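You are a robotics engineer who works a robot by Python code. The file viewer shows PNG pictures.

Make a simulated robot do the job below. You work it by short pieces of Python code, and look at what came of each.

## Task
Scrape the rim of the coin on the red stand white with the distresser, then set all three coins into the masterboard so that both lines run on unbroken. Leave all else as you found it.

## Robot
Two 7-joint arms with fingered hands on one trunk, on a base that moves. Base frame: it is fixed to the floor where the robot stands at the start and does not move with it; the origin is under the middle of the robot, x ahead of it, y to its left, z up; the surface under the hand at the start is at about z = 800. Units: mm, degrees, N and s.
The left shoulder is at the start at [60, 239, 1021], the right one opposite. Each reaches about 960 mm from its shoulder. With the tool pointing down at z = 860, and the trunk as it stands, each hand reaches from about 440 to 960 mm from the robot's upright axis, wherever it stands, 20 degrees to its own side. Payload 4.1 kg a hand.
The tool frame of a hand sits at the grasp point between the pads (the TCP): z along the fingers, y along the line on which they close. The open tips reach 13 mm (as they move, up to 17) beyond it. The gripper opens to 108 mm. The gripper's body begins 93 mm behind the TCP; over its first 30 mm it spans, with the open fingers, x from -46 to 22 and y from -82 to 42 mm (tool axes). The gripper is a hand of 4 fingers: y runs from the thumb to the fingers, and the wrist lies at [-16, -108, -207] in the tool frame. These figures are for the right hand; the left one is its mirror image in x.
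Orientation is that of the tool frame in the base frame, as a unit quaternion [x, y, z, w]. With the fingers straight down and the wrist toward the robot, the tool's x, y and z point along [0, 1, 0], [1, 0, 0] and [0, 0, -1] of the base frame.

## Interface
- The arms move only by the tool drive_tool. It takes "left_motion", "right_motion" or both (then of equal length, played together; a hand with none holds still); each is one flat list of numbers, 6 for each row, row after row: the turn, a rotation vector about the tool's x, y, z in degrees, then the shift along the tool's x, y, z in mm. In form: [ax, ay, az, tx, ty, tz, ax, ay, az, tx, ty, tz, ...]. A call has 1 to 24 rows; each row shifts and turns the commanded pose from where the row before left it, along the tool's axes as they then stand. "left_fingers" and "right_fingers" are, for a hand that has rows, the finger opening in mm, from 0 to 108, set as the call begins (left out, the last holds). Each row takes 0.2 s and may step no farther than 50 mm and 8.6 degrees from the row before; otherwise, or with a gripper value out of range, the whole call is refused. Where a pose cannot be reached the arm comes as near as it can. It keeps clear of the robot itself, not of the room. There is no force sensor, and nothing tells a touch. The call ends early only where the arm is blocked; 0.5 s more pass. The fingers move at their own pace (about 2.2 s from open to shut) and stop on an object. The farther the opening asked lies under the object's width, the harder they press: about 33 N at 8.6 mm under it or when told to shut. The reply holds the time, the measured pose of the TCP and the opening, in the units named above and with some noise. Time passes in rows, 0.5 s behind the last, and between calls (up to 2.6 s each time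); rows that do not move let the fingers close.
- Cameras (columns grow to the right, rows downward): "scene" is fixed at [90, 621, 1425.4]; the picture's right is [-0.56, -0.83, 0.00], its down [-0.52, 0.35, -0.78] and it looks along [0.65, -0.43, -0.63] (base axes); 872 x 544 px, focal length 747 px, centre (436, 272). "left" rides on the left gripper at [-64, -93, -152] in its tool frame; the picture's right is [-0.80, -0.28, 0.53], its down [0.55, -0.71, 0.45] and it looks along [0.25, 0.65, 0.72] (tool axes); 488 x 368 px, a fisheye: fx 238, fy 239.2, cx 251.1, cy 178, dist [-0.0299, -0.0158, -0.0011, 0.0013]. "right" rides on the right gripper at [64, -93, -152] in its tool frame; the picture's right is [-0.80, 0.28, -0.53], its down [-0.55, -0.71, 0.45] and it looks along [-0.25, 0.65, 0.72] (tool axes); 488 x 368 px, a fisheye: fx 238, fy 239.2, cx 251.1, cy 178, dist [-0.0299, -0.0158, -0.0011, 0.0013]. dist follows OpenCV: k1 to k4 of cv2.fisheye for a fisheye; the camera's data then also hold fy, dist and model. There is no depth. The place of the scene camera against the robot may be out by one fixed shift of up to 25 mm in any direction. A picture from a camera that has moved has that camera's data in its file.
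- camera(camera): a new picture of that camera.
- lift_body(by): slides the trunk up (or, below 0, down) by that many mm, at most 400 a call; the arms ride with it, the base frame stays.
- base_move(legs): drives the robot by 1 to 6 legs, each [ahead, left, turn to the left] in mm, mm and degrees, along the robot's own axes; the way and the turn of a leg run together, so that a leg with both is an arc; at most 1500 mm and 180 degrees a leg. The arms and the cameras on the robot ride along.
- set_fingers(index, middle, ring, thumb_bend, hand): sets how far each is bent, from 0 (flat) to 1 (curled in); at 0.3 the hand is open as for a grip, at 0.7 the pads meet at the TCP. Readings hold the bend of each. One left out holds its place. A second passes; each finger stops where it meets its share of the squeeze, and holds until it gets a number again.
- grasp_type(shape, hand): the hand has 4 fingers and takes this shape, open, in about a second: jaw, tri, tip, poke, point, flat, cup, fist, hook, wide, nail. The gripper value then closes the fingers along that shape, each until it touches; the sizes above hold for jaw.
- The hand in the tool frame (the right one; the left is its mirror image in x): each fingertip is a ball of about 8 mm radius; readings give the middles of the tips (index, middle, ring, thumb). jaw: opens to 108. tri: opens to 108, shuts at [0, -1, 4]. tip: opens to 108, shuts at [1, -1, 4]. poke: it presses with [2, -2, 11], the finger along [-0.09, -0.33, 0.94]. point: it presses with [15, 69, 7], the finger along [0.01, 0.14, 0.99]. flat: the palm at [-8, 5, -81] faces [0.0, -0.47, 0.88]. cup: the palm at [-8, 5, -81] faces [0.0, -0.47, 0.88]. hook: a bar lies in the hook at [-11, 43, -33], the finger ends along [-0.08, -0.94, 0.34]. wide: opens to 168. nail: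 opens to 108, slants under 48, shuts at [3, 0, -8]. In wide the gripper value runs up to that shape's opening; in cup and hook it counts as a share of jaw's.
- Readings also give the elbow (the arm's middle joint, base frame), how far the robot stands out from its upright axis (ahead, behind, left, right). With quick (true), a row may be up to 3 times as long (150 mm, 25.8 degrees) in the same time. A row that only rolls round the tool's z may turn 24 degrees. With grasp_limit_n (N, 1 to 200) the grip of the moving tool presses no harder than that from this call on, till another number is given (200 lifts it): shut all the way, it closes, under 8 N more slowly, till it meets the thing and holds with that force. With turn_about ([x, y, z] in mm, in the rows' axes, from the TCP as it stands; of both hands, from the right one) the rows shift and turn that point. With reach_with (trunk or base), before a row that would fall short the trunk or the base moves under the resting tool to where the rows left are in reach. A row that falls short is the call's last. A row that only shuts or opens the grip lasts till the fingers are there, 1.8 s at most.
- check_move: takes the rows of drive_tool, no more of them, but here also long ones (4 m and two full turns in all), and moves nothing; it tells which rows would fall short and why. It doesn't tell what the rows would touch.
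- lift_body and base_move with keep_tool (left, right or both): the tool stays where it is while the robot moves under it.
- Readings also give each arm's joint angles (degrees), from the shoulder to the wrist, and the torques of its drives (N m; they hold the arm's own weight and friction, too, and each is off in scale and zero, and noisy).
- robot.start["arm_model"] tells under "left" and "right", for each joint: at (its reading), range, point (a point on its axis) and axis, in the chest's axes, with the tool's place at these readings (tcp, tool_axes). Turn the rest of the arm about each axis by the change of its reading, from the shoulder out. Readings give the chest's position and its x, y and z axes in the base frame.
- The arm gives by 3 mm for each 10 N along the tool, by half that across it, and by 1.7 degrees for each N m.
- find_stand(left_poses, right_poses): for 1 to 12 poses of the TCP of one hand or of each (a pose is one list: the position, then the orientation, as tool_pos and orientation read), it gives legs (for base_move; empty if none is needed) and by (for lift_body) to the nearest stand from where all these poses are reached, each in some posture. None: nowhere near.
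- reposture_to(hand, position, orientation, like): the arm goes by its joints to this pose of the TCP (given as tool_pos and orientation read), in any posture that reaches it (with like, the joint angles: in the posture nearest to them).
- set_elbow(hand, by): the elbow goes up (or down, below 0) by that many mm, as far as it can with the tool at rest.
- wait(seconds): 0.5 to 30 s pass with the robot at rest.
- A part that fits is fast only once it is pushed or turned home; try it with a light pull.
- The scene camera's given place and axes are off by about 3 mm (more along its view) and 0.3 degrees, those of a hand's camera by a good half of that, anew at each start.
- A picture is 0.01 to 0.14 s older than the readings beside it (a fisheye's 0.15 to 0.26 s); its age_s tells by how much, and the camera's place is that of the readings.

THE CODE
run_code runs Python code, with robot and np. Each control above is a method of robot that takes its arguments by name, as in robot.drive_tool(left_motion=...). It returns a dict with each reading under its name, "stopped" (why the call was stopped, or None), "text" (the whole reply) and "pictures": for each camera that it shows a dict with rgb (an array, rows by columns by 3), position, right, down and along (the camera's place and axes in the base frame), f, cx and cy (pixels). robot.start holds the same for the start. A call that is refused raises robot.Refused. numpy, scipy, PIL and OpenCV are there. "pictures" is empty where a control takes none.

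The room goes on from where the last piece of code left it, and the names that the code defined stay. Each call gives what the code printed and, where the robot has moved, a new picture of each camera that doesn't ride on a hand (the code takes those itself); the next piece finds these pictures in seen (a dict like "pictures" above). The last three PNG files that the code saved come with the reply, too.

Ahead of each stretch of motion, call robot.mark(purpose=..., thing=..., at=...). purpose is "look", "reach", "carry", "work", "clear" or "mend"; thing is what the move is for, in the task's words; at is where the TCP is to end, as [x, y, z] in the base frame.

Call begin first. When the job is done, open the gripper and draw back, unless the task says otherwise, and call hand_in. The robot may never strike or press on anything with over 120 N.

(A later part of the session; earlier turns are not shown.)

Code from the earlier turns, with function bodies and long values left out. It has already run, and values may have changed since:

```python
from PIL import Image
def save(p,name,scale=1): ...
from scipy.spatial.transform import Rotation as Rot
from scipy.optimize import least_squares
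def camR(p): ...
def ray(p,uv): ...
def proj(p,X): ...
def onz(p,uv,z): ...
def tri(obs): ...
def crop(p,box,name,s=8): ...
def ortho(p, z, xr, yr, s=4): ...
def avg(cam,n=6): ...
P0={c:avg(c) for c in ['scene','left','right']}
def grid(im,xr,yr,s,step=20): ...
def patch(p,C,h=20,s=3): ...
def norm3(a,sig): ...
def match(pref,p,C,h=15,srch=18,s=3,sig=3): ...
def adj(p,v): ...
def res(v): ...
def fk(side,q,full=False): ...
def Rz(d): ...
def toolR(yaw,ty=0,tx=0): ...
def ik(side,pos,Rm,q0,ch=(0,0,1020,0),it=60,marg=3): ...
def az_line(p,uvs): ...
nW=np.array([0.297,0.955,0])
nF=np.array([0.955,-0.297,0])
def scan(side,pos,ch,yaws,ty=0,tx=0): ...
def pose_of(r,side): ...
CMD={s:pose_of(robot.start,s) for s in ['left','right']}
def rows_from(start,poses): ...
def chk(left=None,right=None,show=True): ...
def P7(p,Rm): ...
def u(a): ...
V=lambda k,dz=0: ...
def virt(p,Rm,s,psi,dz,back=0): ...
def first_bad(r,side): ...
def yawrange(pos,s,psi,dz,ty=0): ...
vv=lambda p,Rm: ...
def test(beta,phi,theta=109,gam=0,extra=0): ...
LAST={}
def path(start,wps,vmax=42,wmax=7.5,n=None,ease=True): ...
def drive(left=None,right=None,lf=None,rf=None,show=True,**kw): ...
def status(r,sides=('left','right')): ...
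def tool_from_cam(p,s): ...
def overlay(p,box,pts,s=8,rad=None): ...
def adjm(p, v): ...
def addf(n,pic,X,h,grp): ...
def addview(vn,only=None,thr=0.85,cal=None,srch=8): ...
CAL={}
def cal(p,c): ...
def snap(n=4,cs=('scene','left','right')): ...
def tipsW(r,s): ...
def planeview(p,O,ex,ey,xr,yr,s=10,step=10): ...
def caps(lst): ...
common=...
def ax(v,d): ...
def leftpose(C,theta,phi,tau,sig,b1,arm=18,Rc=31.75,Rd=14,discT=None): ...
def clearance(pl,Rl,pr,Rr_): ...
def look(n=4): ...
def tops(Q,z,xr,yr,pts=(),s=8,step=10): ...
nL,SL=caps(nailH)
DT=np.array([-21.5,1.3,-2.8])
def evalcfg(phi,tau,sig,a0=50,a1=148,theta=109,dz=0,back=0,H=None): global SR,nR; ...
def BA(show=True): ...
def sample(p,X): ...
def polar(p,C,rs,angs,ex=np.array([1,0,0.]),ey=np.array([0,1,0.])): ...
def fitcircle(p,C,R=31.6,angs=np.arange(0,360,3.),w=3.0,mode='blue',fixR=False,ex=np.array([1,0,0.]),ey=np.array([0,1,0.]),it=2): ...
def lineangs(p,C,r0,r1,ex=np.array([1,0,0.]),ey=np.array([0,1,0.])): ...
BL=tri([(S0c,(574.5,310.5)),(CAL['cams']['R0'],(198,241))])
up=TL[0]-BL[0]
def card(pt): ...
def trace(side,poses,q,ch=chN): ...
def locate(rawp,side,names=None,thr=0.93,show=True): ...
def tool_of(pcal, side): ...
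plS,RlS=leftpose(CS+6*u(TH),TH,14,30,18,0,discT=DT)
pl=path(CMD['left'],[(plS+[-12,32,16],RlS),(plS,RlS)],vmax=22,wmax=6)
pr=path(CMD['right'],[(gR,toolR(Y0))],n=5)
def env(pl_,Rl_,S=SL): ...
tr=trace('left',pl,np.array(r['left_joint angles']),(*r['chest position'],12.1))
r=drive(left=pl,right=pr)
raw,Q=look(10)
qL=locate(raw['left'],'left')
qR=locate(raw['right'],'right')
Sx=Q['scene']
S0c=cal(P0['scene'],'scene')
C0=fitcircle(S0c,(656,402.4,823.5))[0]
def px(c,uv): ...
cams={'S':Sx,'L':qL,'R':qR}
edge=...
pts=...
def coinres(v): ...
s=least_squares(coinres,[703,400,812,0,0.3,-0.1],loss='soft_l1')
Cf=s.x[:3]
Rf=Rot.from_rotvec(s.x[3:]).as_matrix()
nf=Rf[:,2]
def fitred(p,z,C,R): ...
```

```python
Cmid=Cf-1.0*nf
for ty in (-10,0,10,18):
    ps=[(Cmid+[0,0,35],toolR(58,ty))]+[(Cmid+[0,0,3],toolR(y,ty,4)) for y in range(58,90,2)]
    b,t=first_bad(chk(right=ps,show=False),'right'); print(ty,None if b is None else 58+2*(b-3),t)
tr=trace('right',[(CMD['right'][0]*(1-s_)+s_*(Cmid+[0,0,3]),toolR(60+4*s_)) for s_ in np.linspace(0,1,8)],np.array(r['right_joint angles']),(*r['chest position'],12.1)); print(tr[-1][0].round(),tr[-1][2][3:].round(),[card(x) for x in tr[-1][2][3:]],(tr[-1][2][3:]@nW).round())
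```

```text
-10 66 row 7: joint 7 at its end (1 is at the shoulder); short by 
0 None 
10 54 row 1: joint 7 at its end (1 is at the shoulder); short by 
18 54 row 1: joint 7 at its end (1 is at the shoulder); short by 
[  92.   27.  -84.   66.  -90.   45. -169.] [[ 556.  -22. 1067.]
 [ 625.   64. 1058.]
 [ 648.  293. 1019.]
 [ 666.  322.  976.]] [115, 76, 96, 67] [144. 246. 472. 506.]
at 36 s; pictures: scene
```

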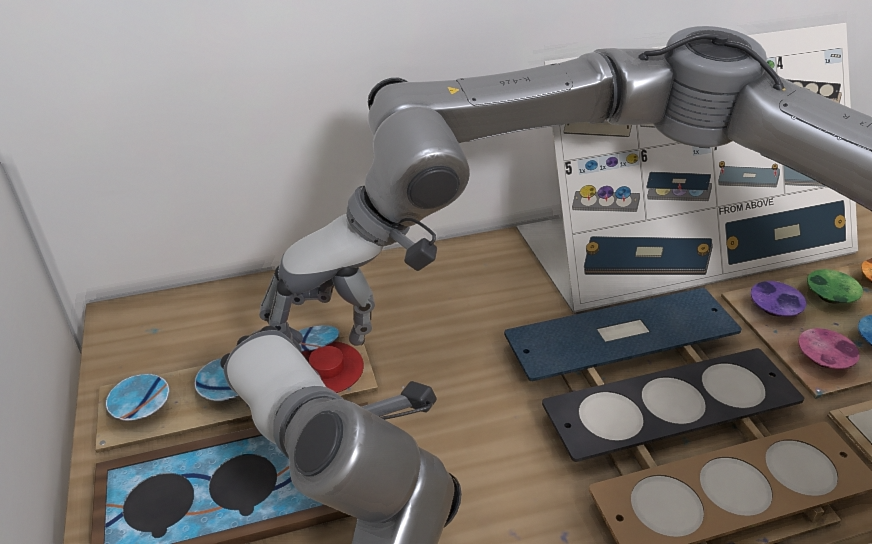

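```python
RG=toolR(59,-3,4.6); TM=np.array([-1.5,0,3.3]); eR=np.array([-0.8,-1.3,2.8])
g=Cmid+[0,0,0.9]-RG@TM-eR
robot.mark(purpose='mend',thing='coin on the red stand',at=[float(x) for x in (g+eR).round()])
pr=path(CMD['right'],[(g+[0,0,30],RG)],n=5); chk(right=pr+[(g,RG)])
r=drive(right=pr,show=False)
r=robot.grasp_type(shape='tip',hand='right')
r=drive(right=path(CMD['right'],[(g+[0,0,6],RG)],n=6),rf=76); print(r['right_elbow'])
raw,Q=look(6); qL=locate(raw['left'],'left'); qR=locate(raw['right'],'right'); pT,RT=tool_of(qR,'right'); print(pT.round(1),(pT-CMD['right'][0]).round(1))
tp=np.array([pT+RT@np.array(t) for t in r['right_fingertips']]); print(tp.round(1))
A=np.radians(np.arange(0,360,30)); ring=list(Cf+31.8*(np.cos(A)[:,None]*Rf[:,0]+np.sin(A)[:,None]*Rf[:,1]))
Image.fromarray(np.hstack([overlay(Q['scene'],(260,270,380,390),list(tp)+ring,7),overlay(qL,(270,120,390,240),list(tp)+ring,7)])).save('a.png')
Image.fromarray(overlay(qR,(150,150,310,310),list(tp)+ring,6)).save('b.png')
```

```text
every row is in reach
right fingertips at the last pose, as now bent (base frame): [[709.0, 432.0, 807.0], [725.0, 422.0, 808.0], [720.0, 385.0, 876.0], [685.0, 368.0, 814.0]]
t 40.4 stopped None chest [40.4, 138.0, 1018.5]
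right [701.  400.1 820. ] err [-0.5 -0.   0.8] rot [0.11 0.15 0.09] w 78.6 tips [[0.3, 46.0, 4.8], [-10.5, -3.9, -50.6], [-26.7, -8.4, -59.5], [-4.7, -44.9, 2.4]] bend [0.41, 0.93, 0.95, 0.41] 
   q [91.0, 23.5, -76.8, 60.2, -93.3, 56.1, -171.2] tau [35.0, 5.29, 6.5, -0.15, 0.88, -1.09, 0.0]
[551.9, 0.7, 1055.2]
left n 8 rms 0.19 corr [-0.11 -0.38 -0.67 -0.16 -0.19  0.1 ]
right n 3 rms 0.28 corr [ 1.    0.95 -0.   -0.01 -0.03 -0.17]
[700.6 398.7 820.8] [-0.9 -1.4  1.5]
[[724.  437.7 812.3]
 [707.6 394.7 872. ]
 [719.2 383.4 882. ]
 [681.6 357.7 822.2]]
at 40 s; pictures: scene, a.png, b.png
```

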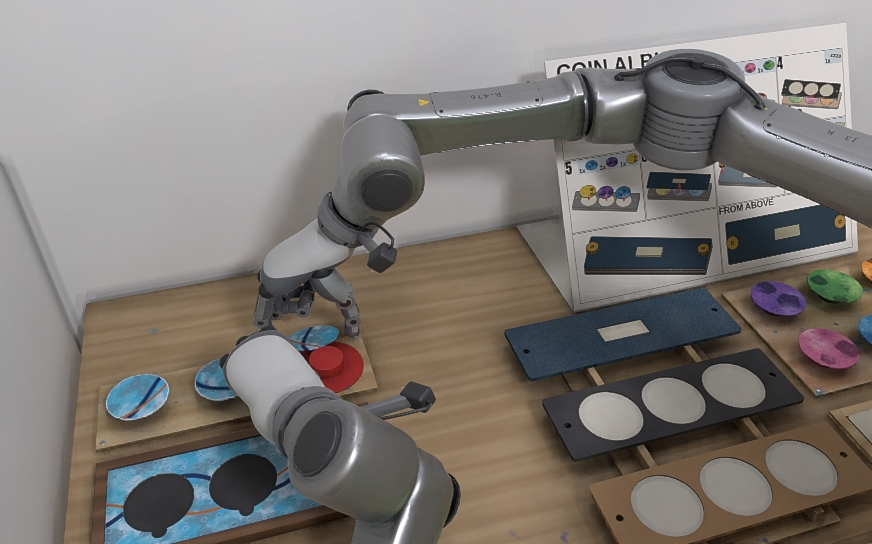

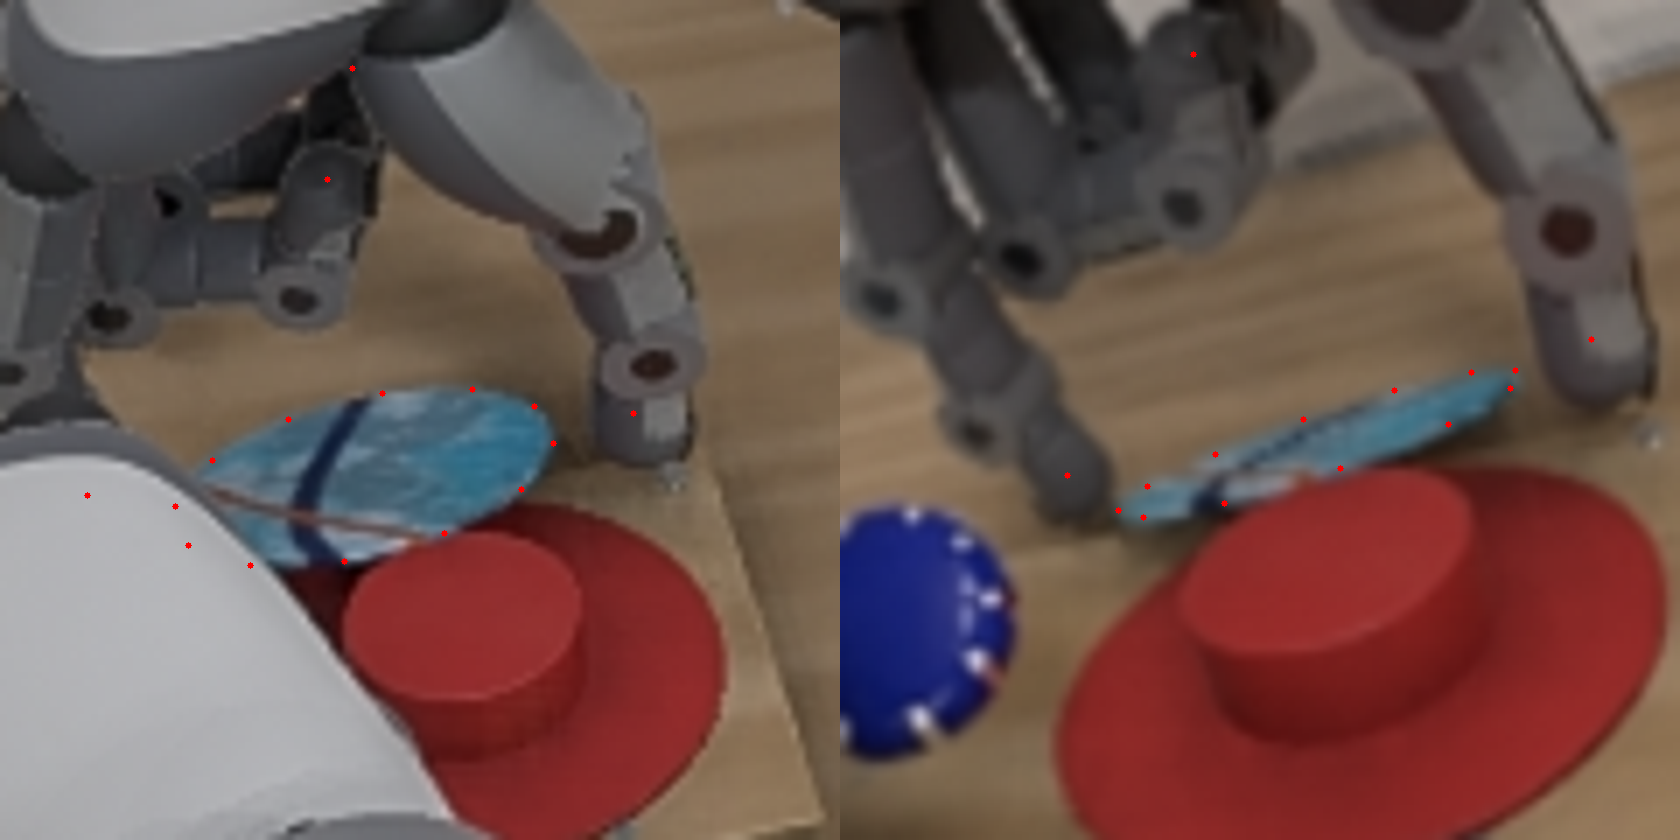

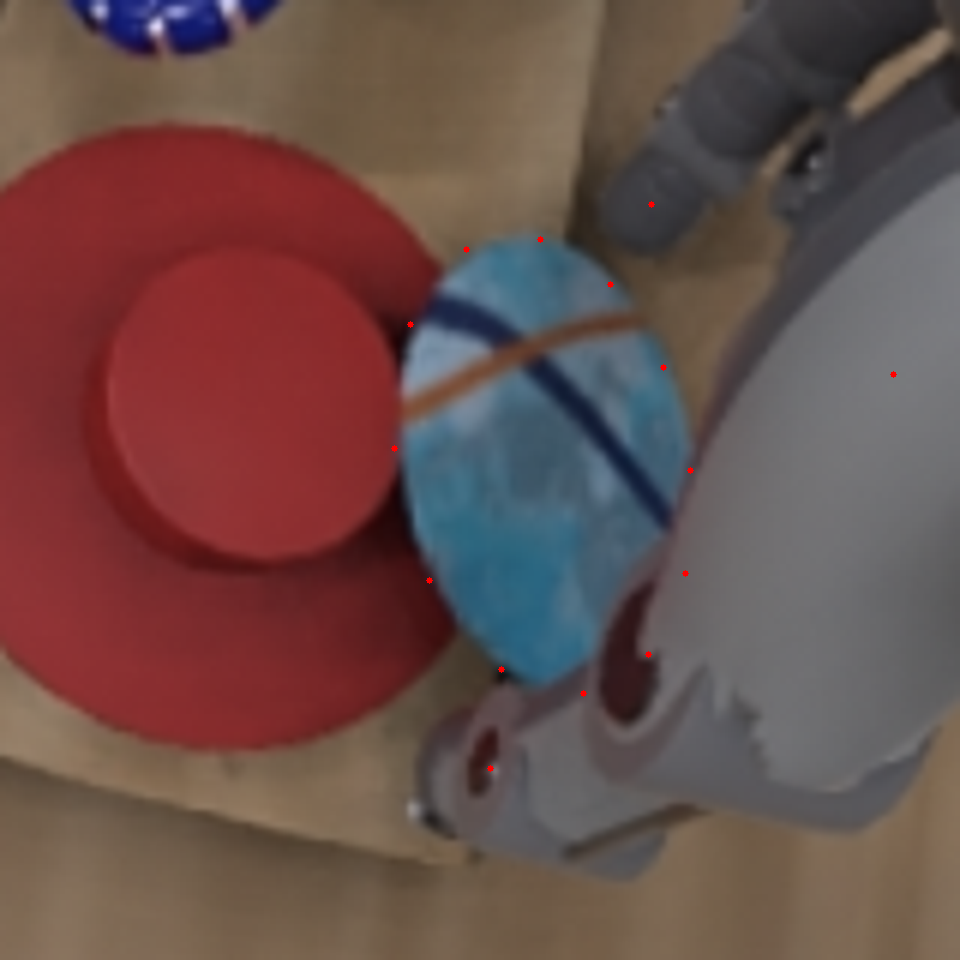

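```python
g=CMD['right'][0]+[0.4,0,-4.6]
r=drive(right=[(CMD['right'][0]+[0.2,0,-2.6],RG),(g,RG)],show=False)
r=drive(right=[(g,RG)]*5,rf=56,grasp_limit_n=3)
def recview(name='a.png'):
    raw,Q=look(4)
    a=np.array(crop(raw['left'],(280,130,400,230),'x.png',8)); b=np.array(crop(raw['right'],(170,175,290,275),'x.png',8)); Image.fromarray(np.hstack([a,b])).save(name); return raw,Q
raw,Q=recview()
```

```text
t 43.2 stopped None chest [40.2, 137.9, 1018.6]
right [699.9 399.8 816.1] err [-2.  -0.3  1.5] rot [ 0.45  0.05 -0.02] w 64.1 tips [[-0.4, 39.2, 4.1], [-8.7, -4.3, -56.9], [-26.8, -6.9, -65.2], [-3.9, -37.7, 3.5]] bend [0.47, 0.97, 0.98, 0.44] 
   q [90.6, 23.4, -76.9, 60.2, -93.6, 55.7, -171.1] tau [33.72, 5.81, 6.16, -0.57, 0.75, -0.56, 0.04]
at 43 s; pictures: scene, x.png, a.png
```

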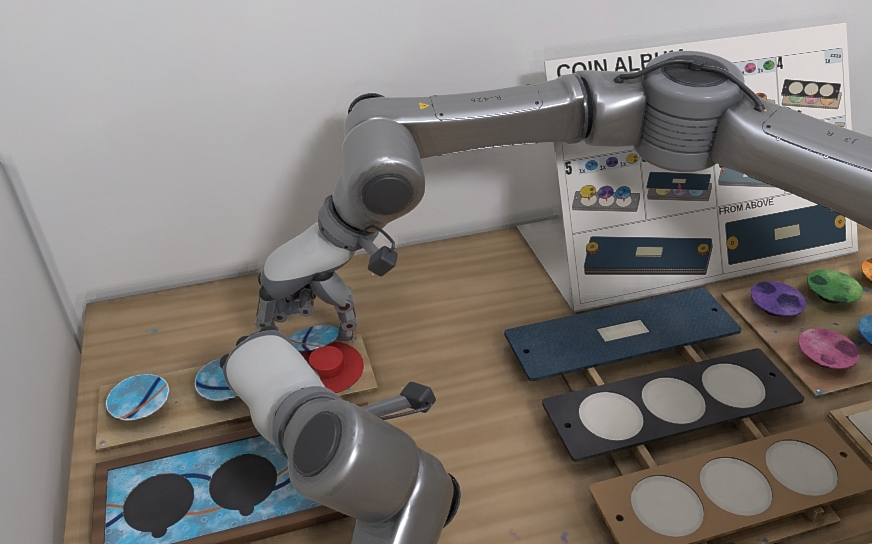

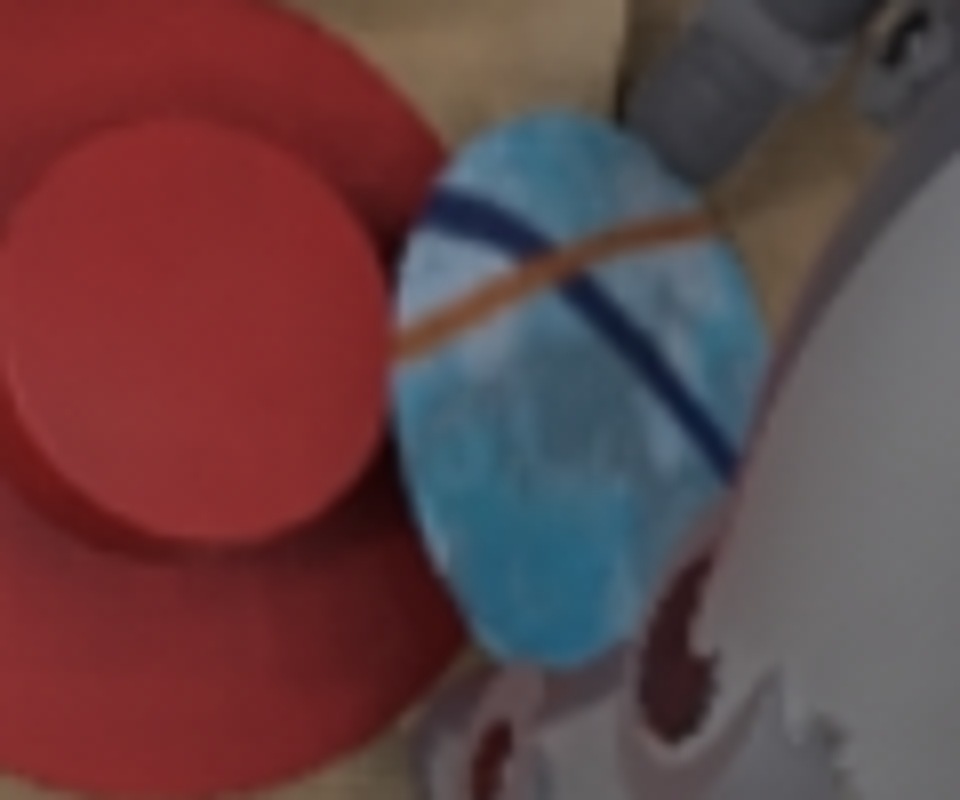

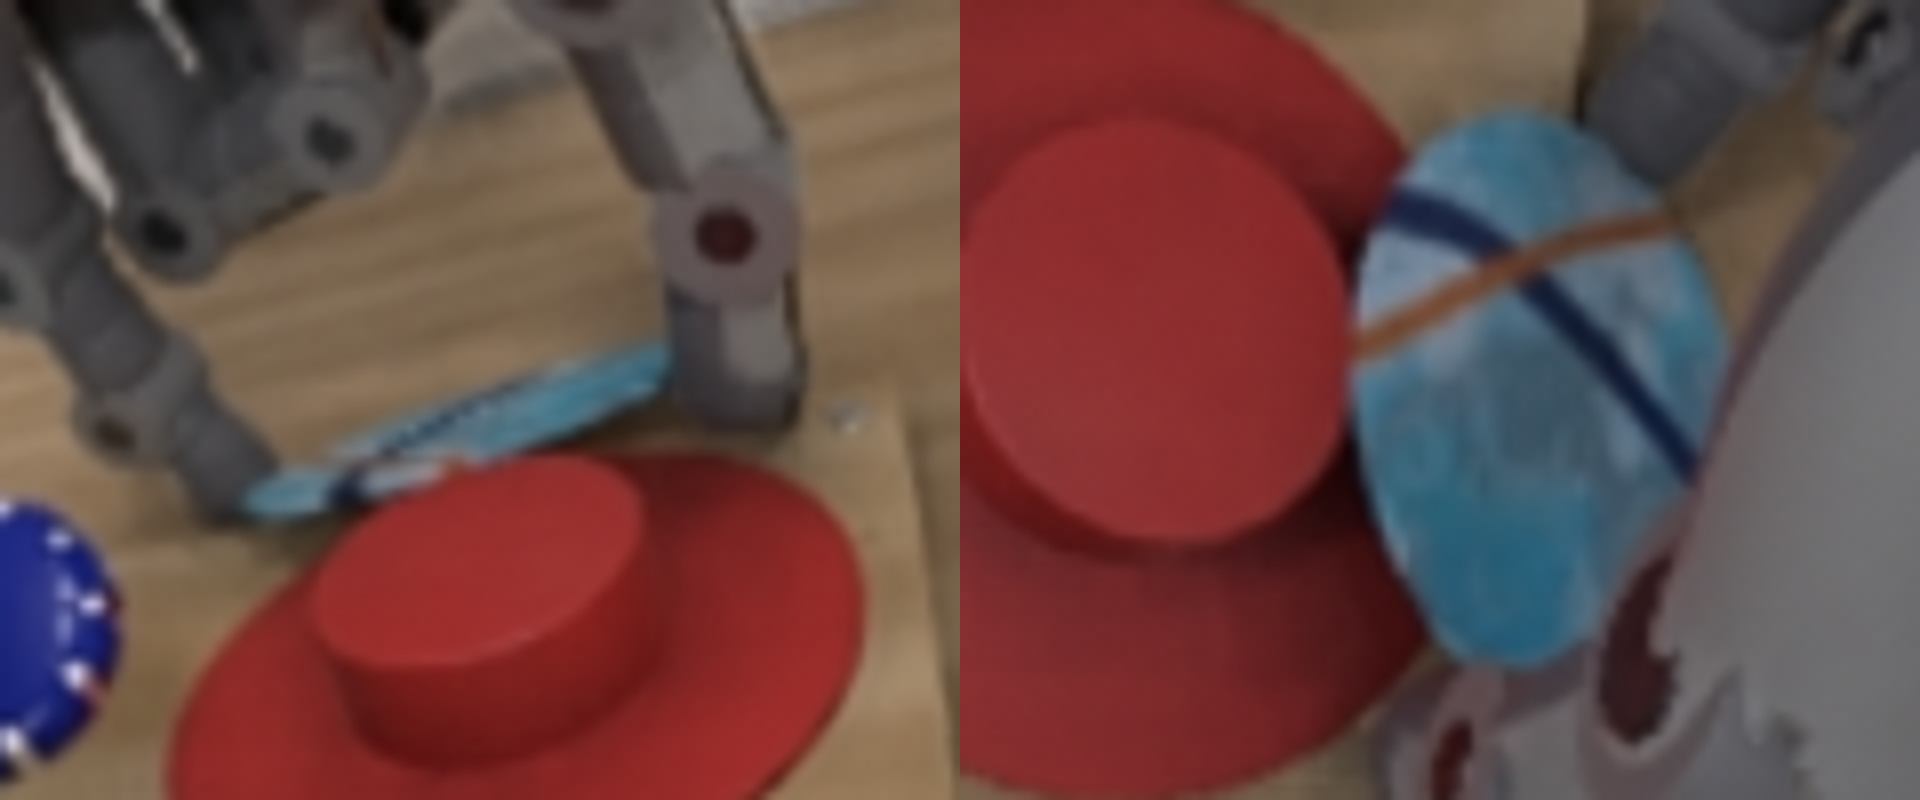

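```python
g=CMD['right'][0]
pr=[(g+[0,0,dz],RG) for dz in (0.8,1.2,1.6,5,11,17,20)]
r=drive(right=pr,rf=56,grasp_limit_n=3)
raw,Q=recview()
```

```text
t 45.1 stopped None chest [40.4, 137.9, 1018.5]
right [699.9 399.8 837.8] err [-2.  -0.3  3.2] rot [ 0.34  0.08 -0.02] w 63.1 tips [[0.0, 37.6, 4.8], [-8.7, -4.3, -56.9], [-26.8, -6.9, -65.2], [-3.9, -37.7, 3.5]] bend [0.47, 0.97, 0.98, 0.46] 
   q [92.1, 23.8, -76.2, 59.9, -92.5, 57.2, -171.6] tau [34.71, 5.82, 6.67, -0.65, 0.85, -1.06, 0.0]
at 45 s; pictures: scene, x.png, a.png
```

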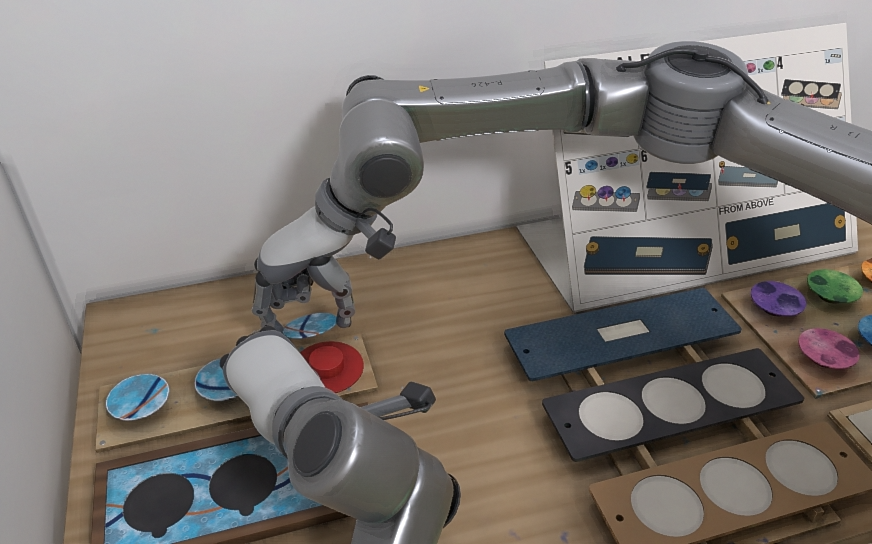

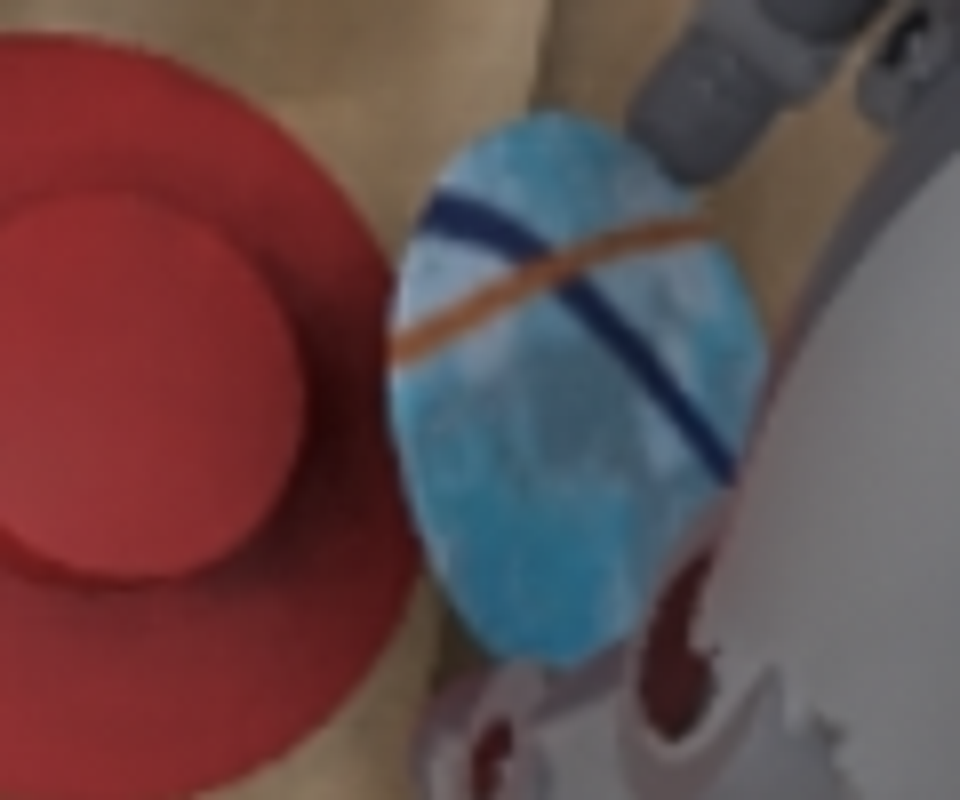

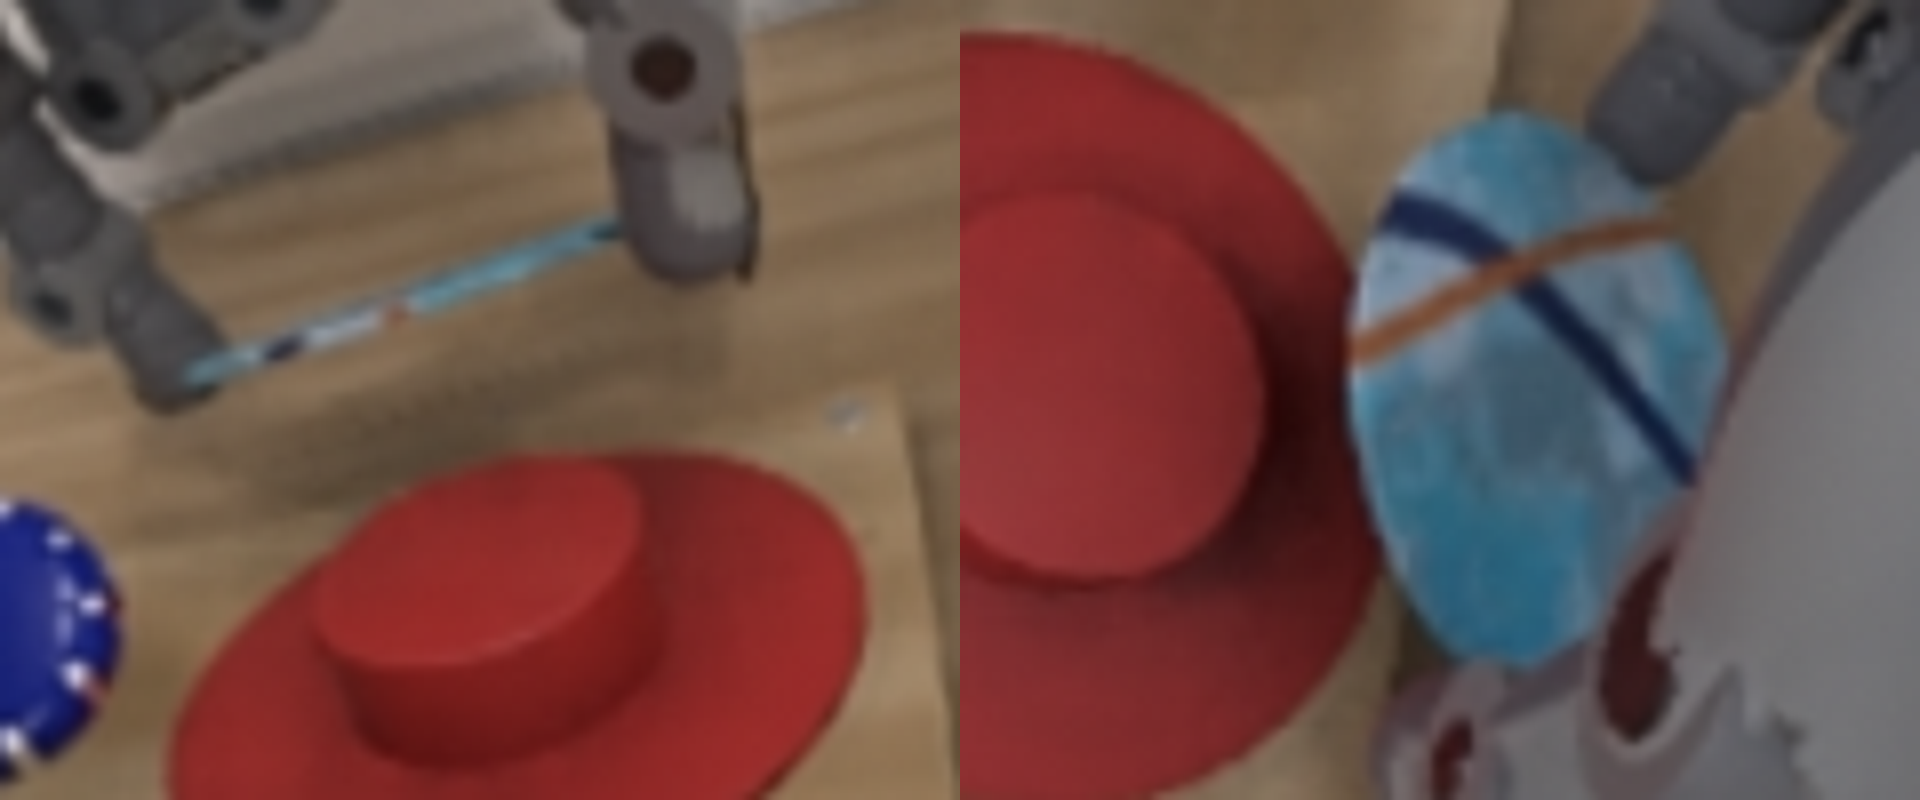

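```python
STAND=np.array([655.4,402.3,822.4])
cT=RG.T@(Cmid+[0.4,0,0]-(g+[0,0,0.7]))
R2=toolR(58,-8,-2.3)
p2=STAND-R2@cT
pr=path(CMD['right'],[(p2+[14,-1,11],R2),(p2+[0,0,8],R2),(p2+[0,0,0.3],R2)],vmax=10,wmax=3)
print(len(pr)); chk(right=pr)
r=drive(right=pr,rf=56,grasp_limit_n=3)
raw,Q=look(4)
a=np.array(crop(raw['left'],(280,140,400,240),'x.png',8)); b=np.array(crop(raw['right'],(170,175,290,275),'x.png',8)); Image.fromarray(np.hstack([a,b])).save('a.png')
```

```text
8
every row is in reach
right fingertips at the last pose, as now bent (base frame): [[674.0, 436.0, 824.0], [651.0, 398.0, 885.0], [663.0, 386.0, 895.0], [637.0, 369.0, 824.0]]
t 47.2 stopped None chest [40.2, 137.8, 1018.6]
right [653.5 404.  826.5] err [-0.9 -0.5  0.4] rot [0.17 0.26 0.21] w 64.0 tips [[1.3, 39.0, 5.1], [-8.7, -4.3, -56.9], [-26.8, -6.9, -65.2], [-3.9, -37.7, 3.5]] bend [0.47, 0.97, 0.98, 0.44] 
   q [94.3, 27.5, -80.4, 77.9, -106.9, 52.3, -150.8] tau [31.74, 6.09, 7.17, -0.82, 0.56, -0.73, -0.1]
at 47 s; pictures: scene, x.png, a.png
```

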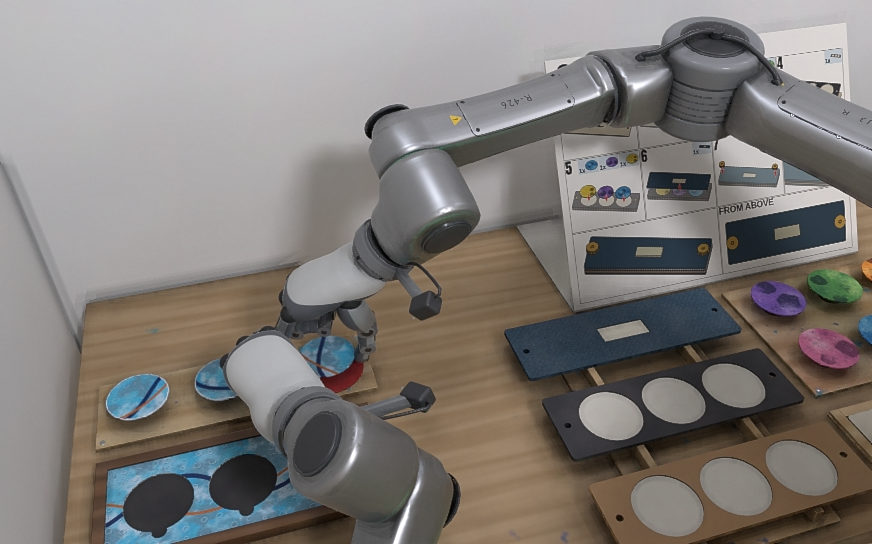

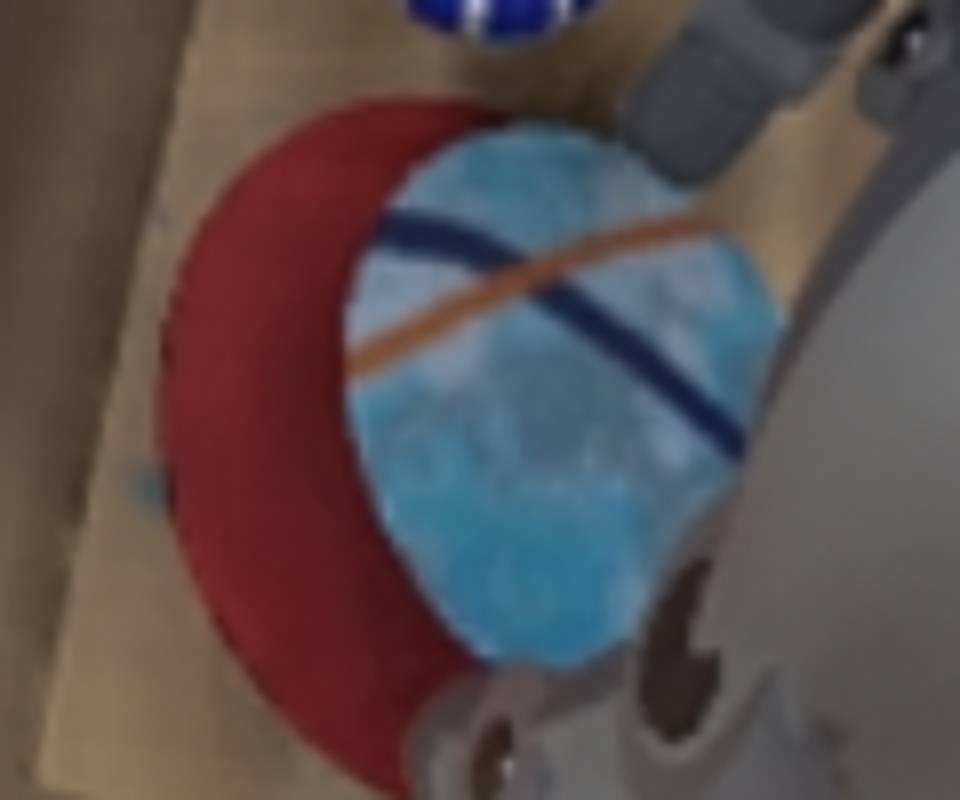

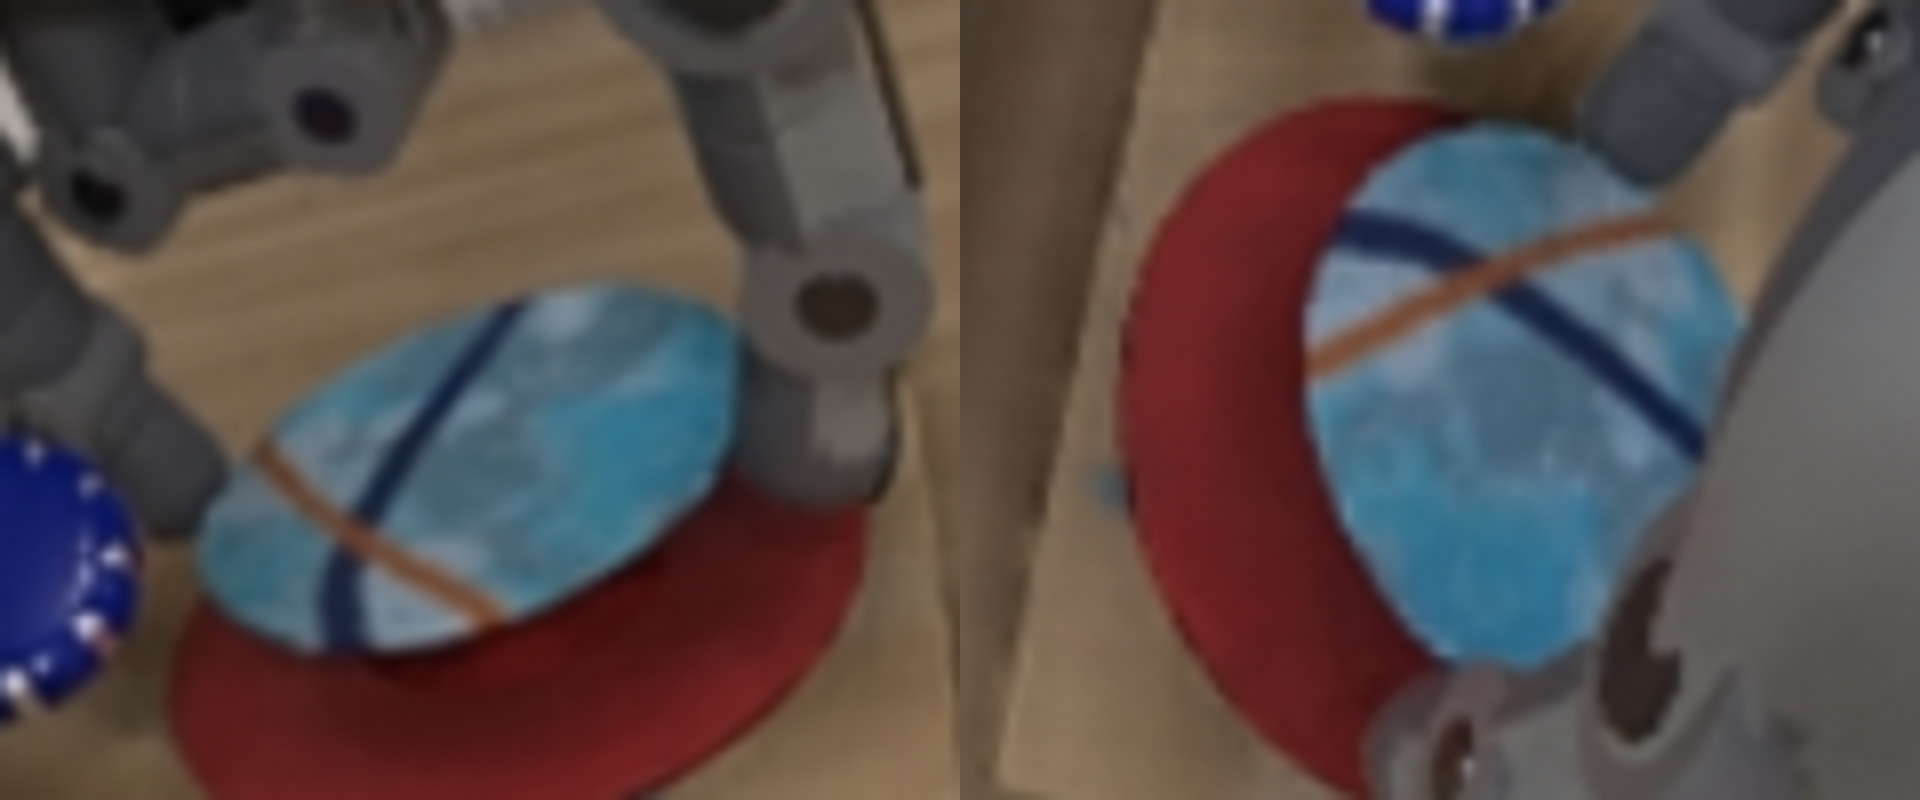

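```python
pointH=common+[('index',(15,69,0),(14,66,-16),7,9),('index',(14,66,-16),(12,56,-42),9,10),('index',(12,56,-42),(9,30,-82),10,11),
 ('thumb',(0,-5,-22),(-2,-33,-28),9,11),('thumb',(-2,-33,-28),(-3,-42,-55),11,13),('thumb',(-3,-42,-55),(0,-28,-100),15,21),('curl',(-10,4,-36),(-10,32,-34),10,10),('curl',(-10,32,-34),(-10,30,-86),10,10),('curl',(-28,2,-42),(-29,30,-40),10,10),('curl',(-29,30,-40),(-30,28,-86),10,10)]
PT=np.array([15,69,0.])   # ball centre
CC=np.array([655.4,402.3,822.4]); SHL=np.array([65,385,1020.]); SHR=np.array([150,-70,1035.])
def presspose(yaw,ty,tx): 
    Rm=toolR(yaw,ty,tx); return CC+[0,0,1.1+7.5]-Rm@PT,Rm
def envc(pl_,Rl_):
    A=pl_+SL[:,:3]@Rl_.T; rr=SL[:,3]
    dM=np.hypot(np.maximum(np.hypot(A[:,0]-688,A[:,1]-507.4)-32,0),A[:,2]-822.4)-rr-1
    dC=np.hypot(np.maximum(np.hypot(A[:,0]-CC[0],A[:,1]-CC[1])-32,0),A[:,2]-822.4)-rr-1
    return min(dM.min(),dC.min(),(A[:,2]-rr).min()-812.5+2)
def cover(pp,phis=(-35,-17.5,0,17.5,35,52),sigs=(-12,0,6),taus=(-10,0,10)):
    out={}
    for th in range(-90,271,15):
        best=(-999,)
        for phi in phis:
            for sig in sigs:
                for tau in taus:
                    pl_,Rl_=leftpose(CC,th,phi,tau,sig,0,discT=DT)
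                    if np.linalg.norm(pl_+Rl_@[16,-108,-207]-SHL)>695 or envc(pl_,Rl_)<2: continue
                    c=clearance(pl_,Rl_,*pp)[0]
                    if c>best[0]: best=(round(c),phi,sig,tau)
        out[th]=best
    return out
nR,SR=caps(pointH)
for cfg in [(60,0,0),(60,30,0),(60,45,0),(90,0,0),(20,35,0),(20,45,0),(60,0,-10),(60,30,-10),(-10,45,0)]:
    pp=presspose(*cfg); A=pp[0]+SR[:,:3]@pp[1].T; w=pp[0]+pp[1]@[-16,-108,-207]
    o=cover(pp,taus=(0,)); print(cfg,'wrist',w.round(),round(np.linalg.norm(w-SHR)),'low',round((A[3:,2]-SR[3:,3])[np.array(nR[3:])!='index'].min()),{k:v[0] for k,v in o.items()})
```

```text
(60, 0, 0) wrist [ 594.  234. 1038.] 538 low 844 {-90: -30, -75: -27, -60: -21, -45: -1, -30: 21, -15: 36, 0: 43, 15: 49, 30: 52, 45: 52, 60: 52, 75: 52, 90: 52, 105: 52, 120: 48, 135: 41, 150: 32, 165: 17, 180: -7, 195: -29, 210: -30, 225: -32, 240: -29, 255: -28, 270: -30}
(60, 30, 0) wrist [680. 184. 995.] 589 low 834 {-90: -14, -75: -21, -60: -18, -45: -17, -30: 0, -15: 21, 0: 41, 15: 48, 30: 49, 45: 49, 60: 52, 75: 52, 90: 52, 105: 52, 120: 52, 135: 52, 150: 48, 165: 41, 180: 33, 195: 13, 210: 9, 225: -7, 240: -10, 255: -14, 270: -14}
(60, 45, 0) wrist [713. 165. 955.] 615 low 818 {-90: -14, -75: -17, -60: -17, -45: -14, -30: -2, -15: 20, 0: 40, 15: 43, 30: 49, 45: 49, 60: 51, 75: 52, 90: 52, 105: 52, 120: 52, 135: 52, 150: 52, 165: 50, 180: 41, 195: 33, 210: 27, 225: 23, 240: 6, 255: -10, 270: -14}
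(90, 0, 0) wrist [ 686.  225. 1038.] 612 low 844 {-90: -29, -75: -29, -60: -27, -45: -26, -30: -7, -15: 6, 0: 21, 15: 36, 30: 43, 45: 49, 60: 52, 75: 52, 90: 52, 105: 52, 120: 52, 135: 52, 150: 48, 165: 41, 180: 32, 195: 17, 210: -7, 225: -29, 240: -36, 255: -33, 270: -29}
(20, 35, 0) wrist [538. 206. 983.] 479 low 829 {-90: -11, -75: -7, -60: 10, -45: 33, -30: 42, -15: 47, 0: 49, 15: 52, 30: 52, 45: 52, 60: 52, 75: 52, 90: 52, 105: 52, 120: 48, 135: 41, 150: 33, 165: 17, 180: 6, 195: -4, 210: -10, 225: -12, 240: -14, 255: -12, 270: -11}
(20, 45, 0) wrist [547. 184. 955.] 477 low 818 {-90: -9, -75: -9, -60: 8, -45: 31, -30: 42, -15: 45, 0: 49, 15: 51, 30: 52, 45: 52, 60: 52, 75: 52, 90: 52, 105: 52, 120: 52, 135: 46, 150: 35, 165: 27, 180: 29, 195: 12, 210: -6, 225: -10, 240: -9, 255: -11, 270: -9}
(60, 0, -10) wrist [ 577.  205. 1004.] 509 low 830 {-90: -26, -75: -19, -60: -16, -45: 5, -30: 27, -15: 42, 0: 49, 15: 52, 30: 52, 45: 52, 60: 52, 75: 52, 90: 52, 105: 52, 120: 52, 135: 48, 150: 41, 165: 33, 180: 10, 195: -3, 210: -18, 225: -22, 240: -24, 255: -26, 270: -26}
(60, 30, -10) wrist [648. 164. 965.] 555 low 820 {-90: -18, -75: -17, -60: -11, -45: -6, -30: 14, -15: 36, 0: 44, 15: 49, 30: 51, 45: 52, 60: 52, 75: 52, 90: 52, 105: 52, 120: 52, 135: 52, 150: 52, 165: 42, 180: 38, 195: 29, 210: 29, 225: 18, 240: 1, 255: -8, 270: -18}
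(-10, 45, 0) wrist [452. 267. 955.] 460 low 818 {-90: -13, -75: 23, -60: 36, -45: 41, -30: 45, -15: 48, 0: 52, 15: 52, 30: 52, 45: 52, 60: 52, 75: 52, 90: 48, 105: 46, 120: 35, 135: 27, 150: 29, 165: 12, 180: -6, 195: -10, 210: -9, 225: -11, 240: -9, 255: -8, 270: -13}
at 47 s; pictures: none, as the robot has not moved
```

```python
def prof(th):
    phi=np.interp(th,[-30,20,150,195],[-17.5,17.5,17.5,52]); sig=np.interp(th,[105,140],[-8,0]); return phi,0,sig
def sweep(C,ths,gap,dT=None,pf=None):
    return [leftpose(C,th,*(pf or prof)(th),0,Rc=31.8+g_,Rd=14.2,discT=DT if dT is None else dT) for th,g_ in zip(ths,np.broadcast_to(gap,len(ths)))]
ths=np.arange(195,-26,-10.); sw=sweep(CC,ths,-1.5)
print('env',[round(envc(*p_)) for p_ in sw])
chNow=(*r['chest position'],12.1)
for cfg in [(40,35,-5),(40,25,-8),(45,30,-10),(50,20,-10),(30,35,-5)]:
    pp=presspose(*cfg); A=pp[0]+SR[:,:3]@pp[1].T
    ps=path(CMD['right'],[(CMD['right'][0]+[0,0,30],CMD['right'][1]),(pp[0]+[0,0,30],pp[1]),pp],vmax=15,wmax=4)
    tr=trace('right',ps,np.array(r['right_joint angles']),chNow); q,e,pts=tr[-1]
    print(cfg,'q',q.round(),'e',round(e,1),'elbow',pts[3].round(),'card',[card(x) for x in pts[3:6]],'t',(pts[3:6]@nW).round(),'low',round((A[3:,2]-SR[3:,3])[np.array(nR[3:])!='index'].min()))
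    print('    ',[round(clearance(*p_,*pp)[0]) for p_ in sw])
st=sweep(CC+[0,0,25],[195],8)[0]
ps=path(CMD['left'],[(CMD['left'][0]+[-30,20,25],CMD['left'][1]),st],vmax=15,wmax=4)+sw
tr=trace('left',ps,np.array(r['left_joint angles']),chNow)
for q,e,pts in tr[-len(sw)-8::3]: print(q.round(),round(e,1),pts[3].round(),pts[5].round())
```

```text
env [8, 8, 8, 8, 8, 8, 8, 9, 11, 12, 11, 10, 7, 6, 6, 8, 11, 12, 12, 12, 12, 12, 12]
(40, 35, -5) q [  74.   42.  -71.   93. -102.   35. -127.] e 0.1 elbow [ 550. -154.  993.] card [49, 24, 86] t [ 16. 123. 342.] low 826
     [4, 10, 13, 19, 27, 36, 46, 45, 45, 45, 45, 45, 45, 45, 44, 42, 38, 33, 30, 29, 27, 24, 20]
(40, 25, -8) q [  80.   42.  -73.   97. -116.   42. -115.] e 0.1 elbow [ 555. -139. 1023.] card [64, 51, 118] t [ 32. 142. 350.] low 825
     [-12, -3, 6, 16, 26, 31, 39, 45, 45, 45, 45, 45, 45, 45, 45, 43, 41, 37, 35, 34, 33, 31, 27]
(45, 30, -10) q [  75.   43.  -71.   94. -107.   34. -128.] e 0.1 elbow [ 550. -155.  997.] card [51, 28, 88] t [ 15. 123. 340.] low 820
     [10, 20, 25, 29, 36, 43, 46, 45, 45, 45, 45, 45, 45, 45, 44, 43, 40, 35, 32, 31, 30, 27, 23]
(50, 20, -10) q [  79.   42.  -74.   93. -106.   38. -136.] e 0.1 elbow [ 554. -144. 1019.] card [62, 40, 99] t [ 27. 135. 351.] low 823
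     [2, 12, 22, 28, 34, 40, 46, 45, 45, 45, 45, 45, 45, 45, 44, 43, 39, 35, 33, 32, 30, 24, 16]
(30, 35, -5) q [  77.   41.  -70.  100. -121.   43.  -99.] e 0.1 elbow [ 553. -143. 1004.] card [55, 46, 121] t [ 28. 138. 344.] low 826
     [-17, -8, 1, 12, 22, 27, 35, 45, 45, 45, 45, 45, 45, 45, 45, 44, 42, 38, 35, 34, 33, 32, 28]
[  43.   42.  -37.  133.   18. -112.   81.] 0.1 [281. 646. 837.] [ 440.  418. 1032.]
[  64.   53.  -61.  132.   41. -112.  112.] 0.1 [320. 675. 971.] [ 470.  377. 1046.]
[  78.   50.  -72.  128.   59. -112.  127.] 0.0 [ 361.  642. 1034.] [ 503.  330. 1051.]
[  77.   50.  -75.  126.   56. -108.  126.] 0.0 [ 359.  644. 1026.] [ 513.  338. 1027.]
[  76.   55.  -76.  126.   52. -101.  116.] 0.0 [ 336.  668. 1031.] [ 510.  373. 1027.]
[ 75.  62. -77. 123.  50. -81.  87.] 0.1 [ 302.  695. 1045.] [ 521.  432. 1031.]
[ 77.  64. -78. 116.  58. -61.  51.] 0.1 [ 294.  700. 1058.] [ 555.  478. 1036.]
[ 80.  62. -78. 104.  82. -48.   6.] 0.0 [ 309.  688. 1068.] [ 607.  518. 1036.]
[ 80.  53. -71.  87. 109. -58. -43.] 0.1 [ 351.  652. 1056.] [ 671.  527. 1036.]
[ 80.  45. -66.  74. 118. -70. -66.] 0.0 [ 385.  614. 1041.] [ 712.  512. 1034.]
[ 80.  41. -64.  69. 121. -76. -75.] 0.0 [ 399.  594. 1033.] [ 728.  496. 1028.]
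at 47 s; pictures: none, as the robot has not moved
```

```python
def carddist(pts):
    # distance of upper arm + forearm axis to the card (finite plate)
    P_=np.vstack([np.linspace(pts[2],pts[3],8),np.linspace(pts[3],pts[4],4),np.linspace(pts[4],pts[5],8)])
    e2=up/np.linalg.norm(up); d=P_-BL[0]; a=np.clip(d@e2,0,np.linalg.norm(up)); b=np.clip(d@nW,-400,0)
    return round(np.linalg.norm(d-a[:,None]*e2-b[:,None]*nW,axis=1).min())
q0=np.array(r['right_joint angles']); print('now',carddist(ik('right',*CMD['right'],q0,chNow)[2]),r['right_elbow'])
for cfg in [(45,30,-10),(30,35,-5),(20,35,-5),(10,35,-5),(0,35,-5),(20,20,-10),(0,20,-10)]:
    pp=presspose(*cfg)
    ps=path(CMD['right'],[(CMD['right'][0]+[0,0,30],CMD['right'][1]),(pp[0]+[0,0,30],pp[1]),pp],vmax=15,wmax=4)
    q,e,pts=trace('right',ps,q0,chNow)[-1]; out=[(round(pts[3][2]),carddist(pts))]
    # move along the null space
    qq=q.copy()
    for k in range(40):
        T,A,P_,axs=fk('right',qq,True); J=np.vstack([np.cross(axs,T-P_).T,200*axs.T]); nv=np.linalg.svd(J)[2][-1]
        dz=(np.cross(axs[:3],P_[3]-P_[:3]).T@nv[:3])[2]; qq,e,pts=ik('right',*pp,qq+np.sign(dz)*nv*4,chNow)
        if k%8==7: out.append((round(pts[3][2]),carddist(pts),round(qq[5]),round(qq[6])))
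    o=cover(pp,taus=(0,))
    print(cfg,q.round(),out); print('    ',{k:v[0] for k,v in o.items() if k<0 or k>140})
print({k:v for k,v in o.items() if k<0 or k>140})
```

```text
now 109 [552.9, -20.0, 1085.0]
(45, 30, -10) [  75.   43.  -71.   94. -107.   34. -128.] [(997, 28), (1085, 65, 19, -118), (1157, 97, 8, -101), (1183, 105, 7, -77), (1199, 109, 8, -53), (1210, 112, 10, -37)]
     {-90: -13, -75: -11, -60: -6, -45: 13, -30: 36, -15: 42, 150: 42, 165: 38, 180: 29, 195: 29, 210: 18, 225: 1, 240: -8, 255: -15, 270: -13}
(30, 35, -5) [  77.   41.  -70.  100. -121.   43.  -99.] [(1004, 46), (1094, 88, 30, -83), (1165, 128, 22, -63), (1209, 140, 19, -38), (1233, 141, 20, -17), (1233, 141, 20, -17)]
     {-90: -12, -75: -12, -60: 6, -45: 27, -30: 42, -15: 45, 150: 33, 165: 28, 180: 29, 195: 14, 210: 1, 225: -11, 240: -10, 255: -13, 270: -12}
(20, 35, -5) [  78.   38.  -70.  105. -134.   54.  -80.] [(1006, 59), (1101, 111, 44, -63), (1180, 162, 35, -43), (1234, 176, 30, -19), (1261, 176, 30, 1), (1261, 176, 30, 1)]
     {-90: -12, -75: -1, -60: 17, -45: 40, -30: 42, -15: 48, 150: 33, 165: 29, 180: 18, 195: 8, 210: -8, 225: -11, 240: -13, 255: -14, 270: -12}
(10, 35, -5) [  80.   34.  -71.  107. -141.   66.  -66.] [(1011, 68), (1111, 130, 56, -49), (1195, 196, 46, -30), (1252, 213, 38, -8), (1277, 213, 34, 16), (1279, 213, 33, 29)]
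     {-90: -16, -75: 11, -60: 26, -45: 41, -30: 42, -15: 48, 150: 29, 165: 23, 180: 12, 195: -4, 210: -9, 225: -11, 240: -13, 255: -10, 270: -16}
(0, 35, -5) [  83.   29.  -72.  107. -144.   77.  -55.] [(1019, 81), (1119, 149, 66, -38), (1204, 229, 54, -22), (1259, 250, 43, -3), (1276, 250, 33, 20), (1276, 250, 33, 20)]
     {-90: -16, -75: 22, -60: 34, -45: 41, -30: 43, -15: 48, 150: 29, 165: 14, 180: 1, 195: -11, 210: -10, 225: -13, 240: -12, 255: -12, 270: -16}
(20, 20, -10) [  87.   33.  -76.  105. -137.   67.  -79.] [(1051, 91), (1147, 161, 55, -63), (1225, 219, 44, -46), (1272, 226, 34, -25), (1285, 226, 28, 0), (1285, 226, 28, 0)]
     {-90: -17, -75: 5, -60: 24, -45: 41, -30: 42, -15: 48, 150: 27, 165: 16, 180: 10, 195: -4, 210: -11, 225: -14, 240: -11, 255: -14, 270: -17}
(0, 20, -10) [  93.   23.  -79.  100. -137.   86.  -59.] [(1065, 126), (1158, 204, 72, -46), (1231, 285, 57, -35), (1271, 298, 40, -24), (1275, 298, 31, -18), (1275, 298, 31, -18)]
     {-90: -12, -75: 31, -60: 39, -45: 43, -30: 46, -15: 48, 150: 17, 165: 4, 180: -6, 195: -14, 210: -12, 225: -13, 240: -16, 255: -5, 270: -12}
{-90: (-12, 17.5, 0, 0), -75: (31, -35, -12, 0), -60: (39, -35, -12, 0), -45: (43, -17.5, -12, 0), -30: (46, -17.5, -12, 0), -15: (48, -17.5, 0, 0), 150: (17, 52, -12, 0), 165: (4, 52, -12, 0), 180: (-6, 52, -12, 0), 195: (-14, -17.5, -12, 0), 210: (-12, 0, -12, 0), 225: (-13, 35, -12, 0), 240: (-16, 52, -12, 0), 255: (-5, -35, 0, 0), 270: (-12, 17.5, 0, 0)}
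at 47 s; pictures: none, as the robot has not moved
```

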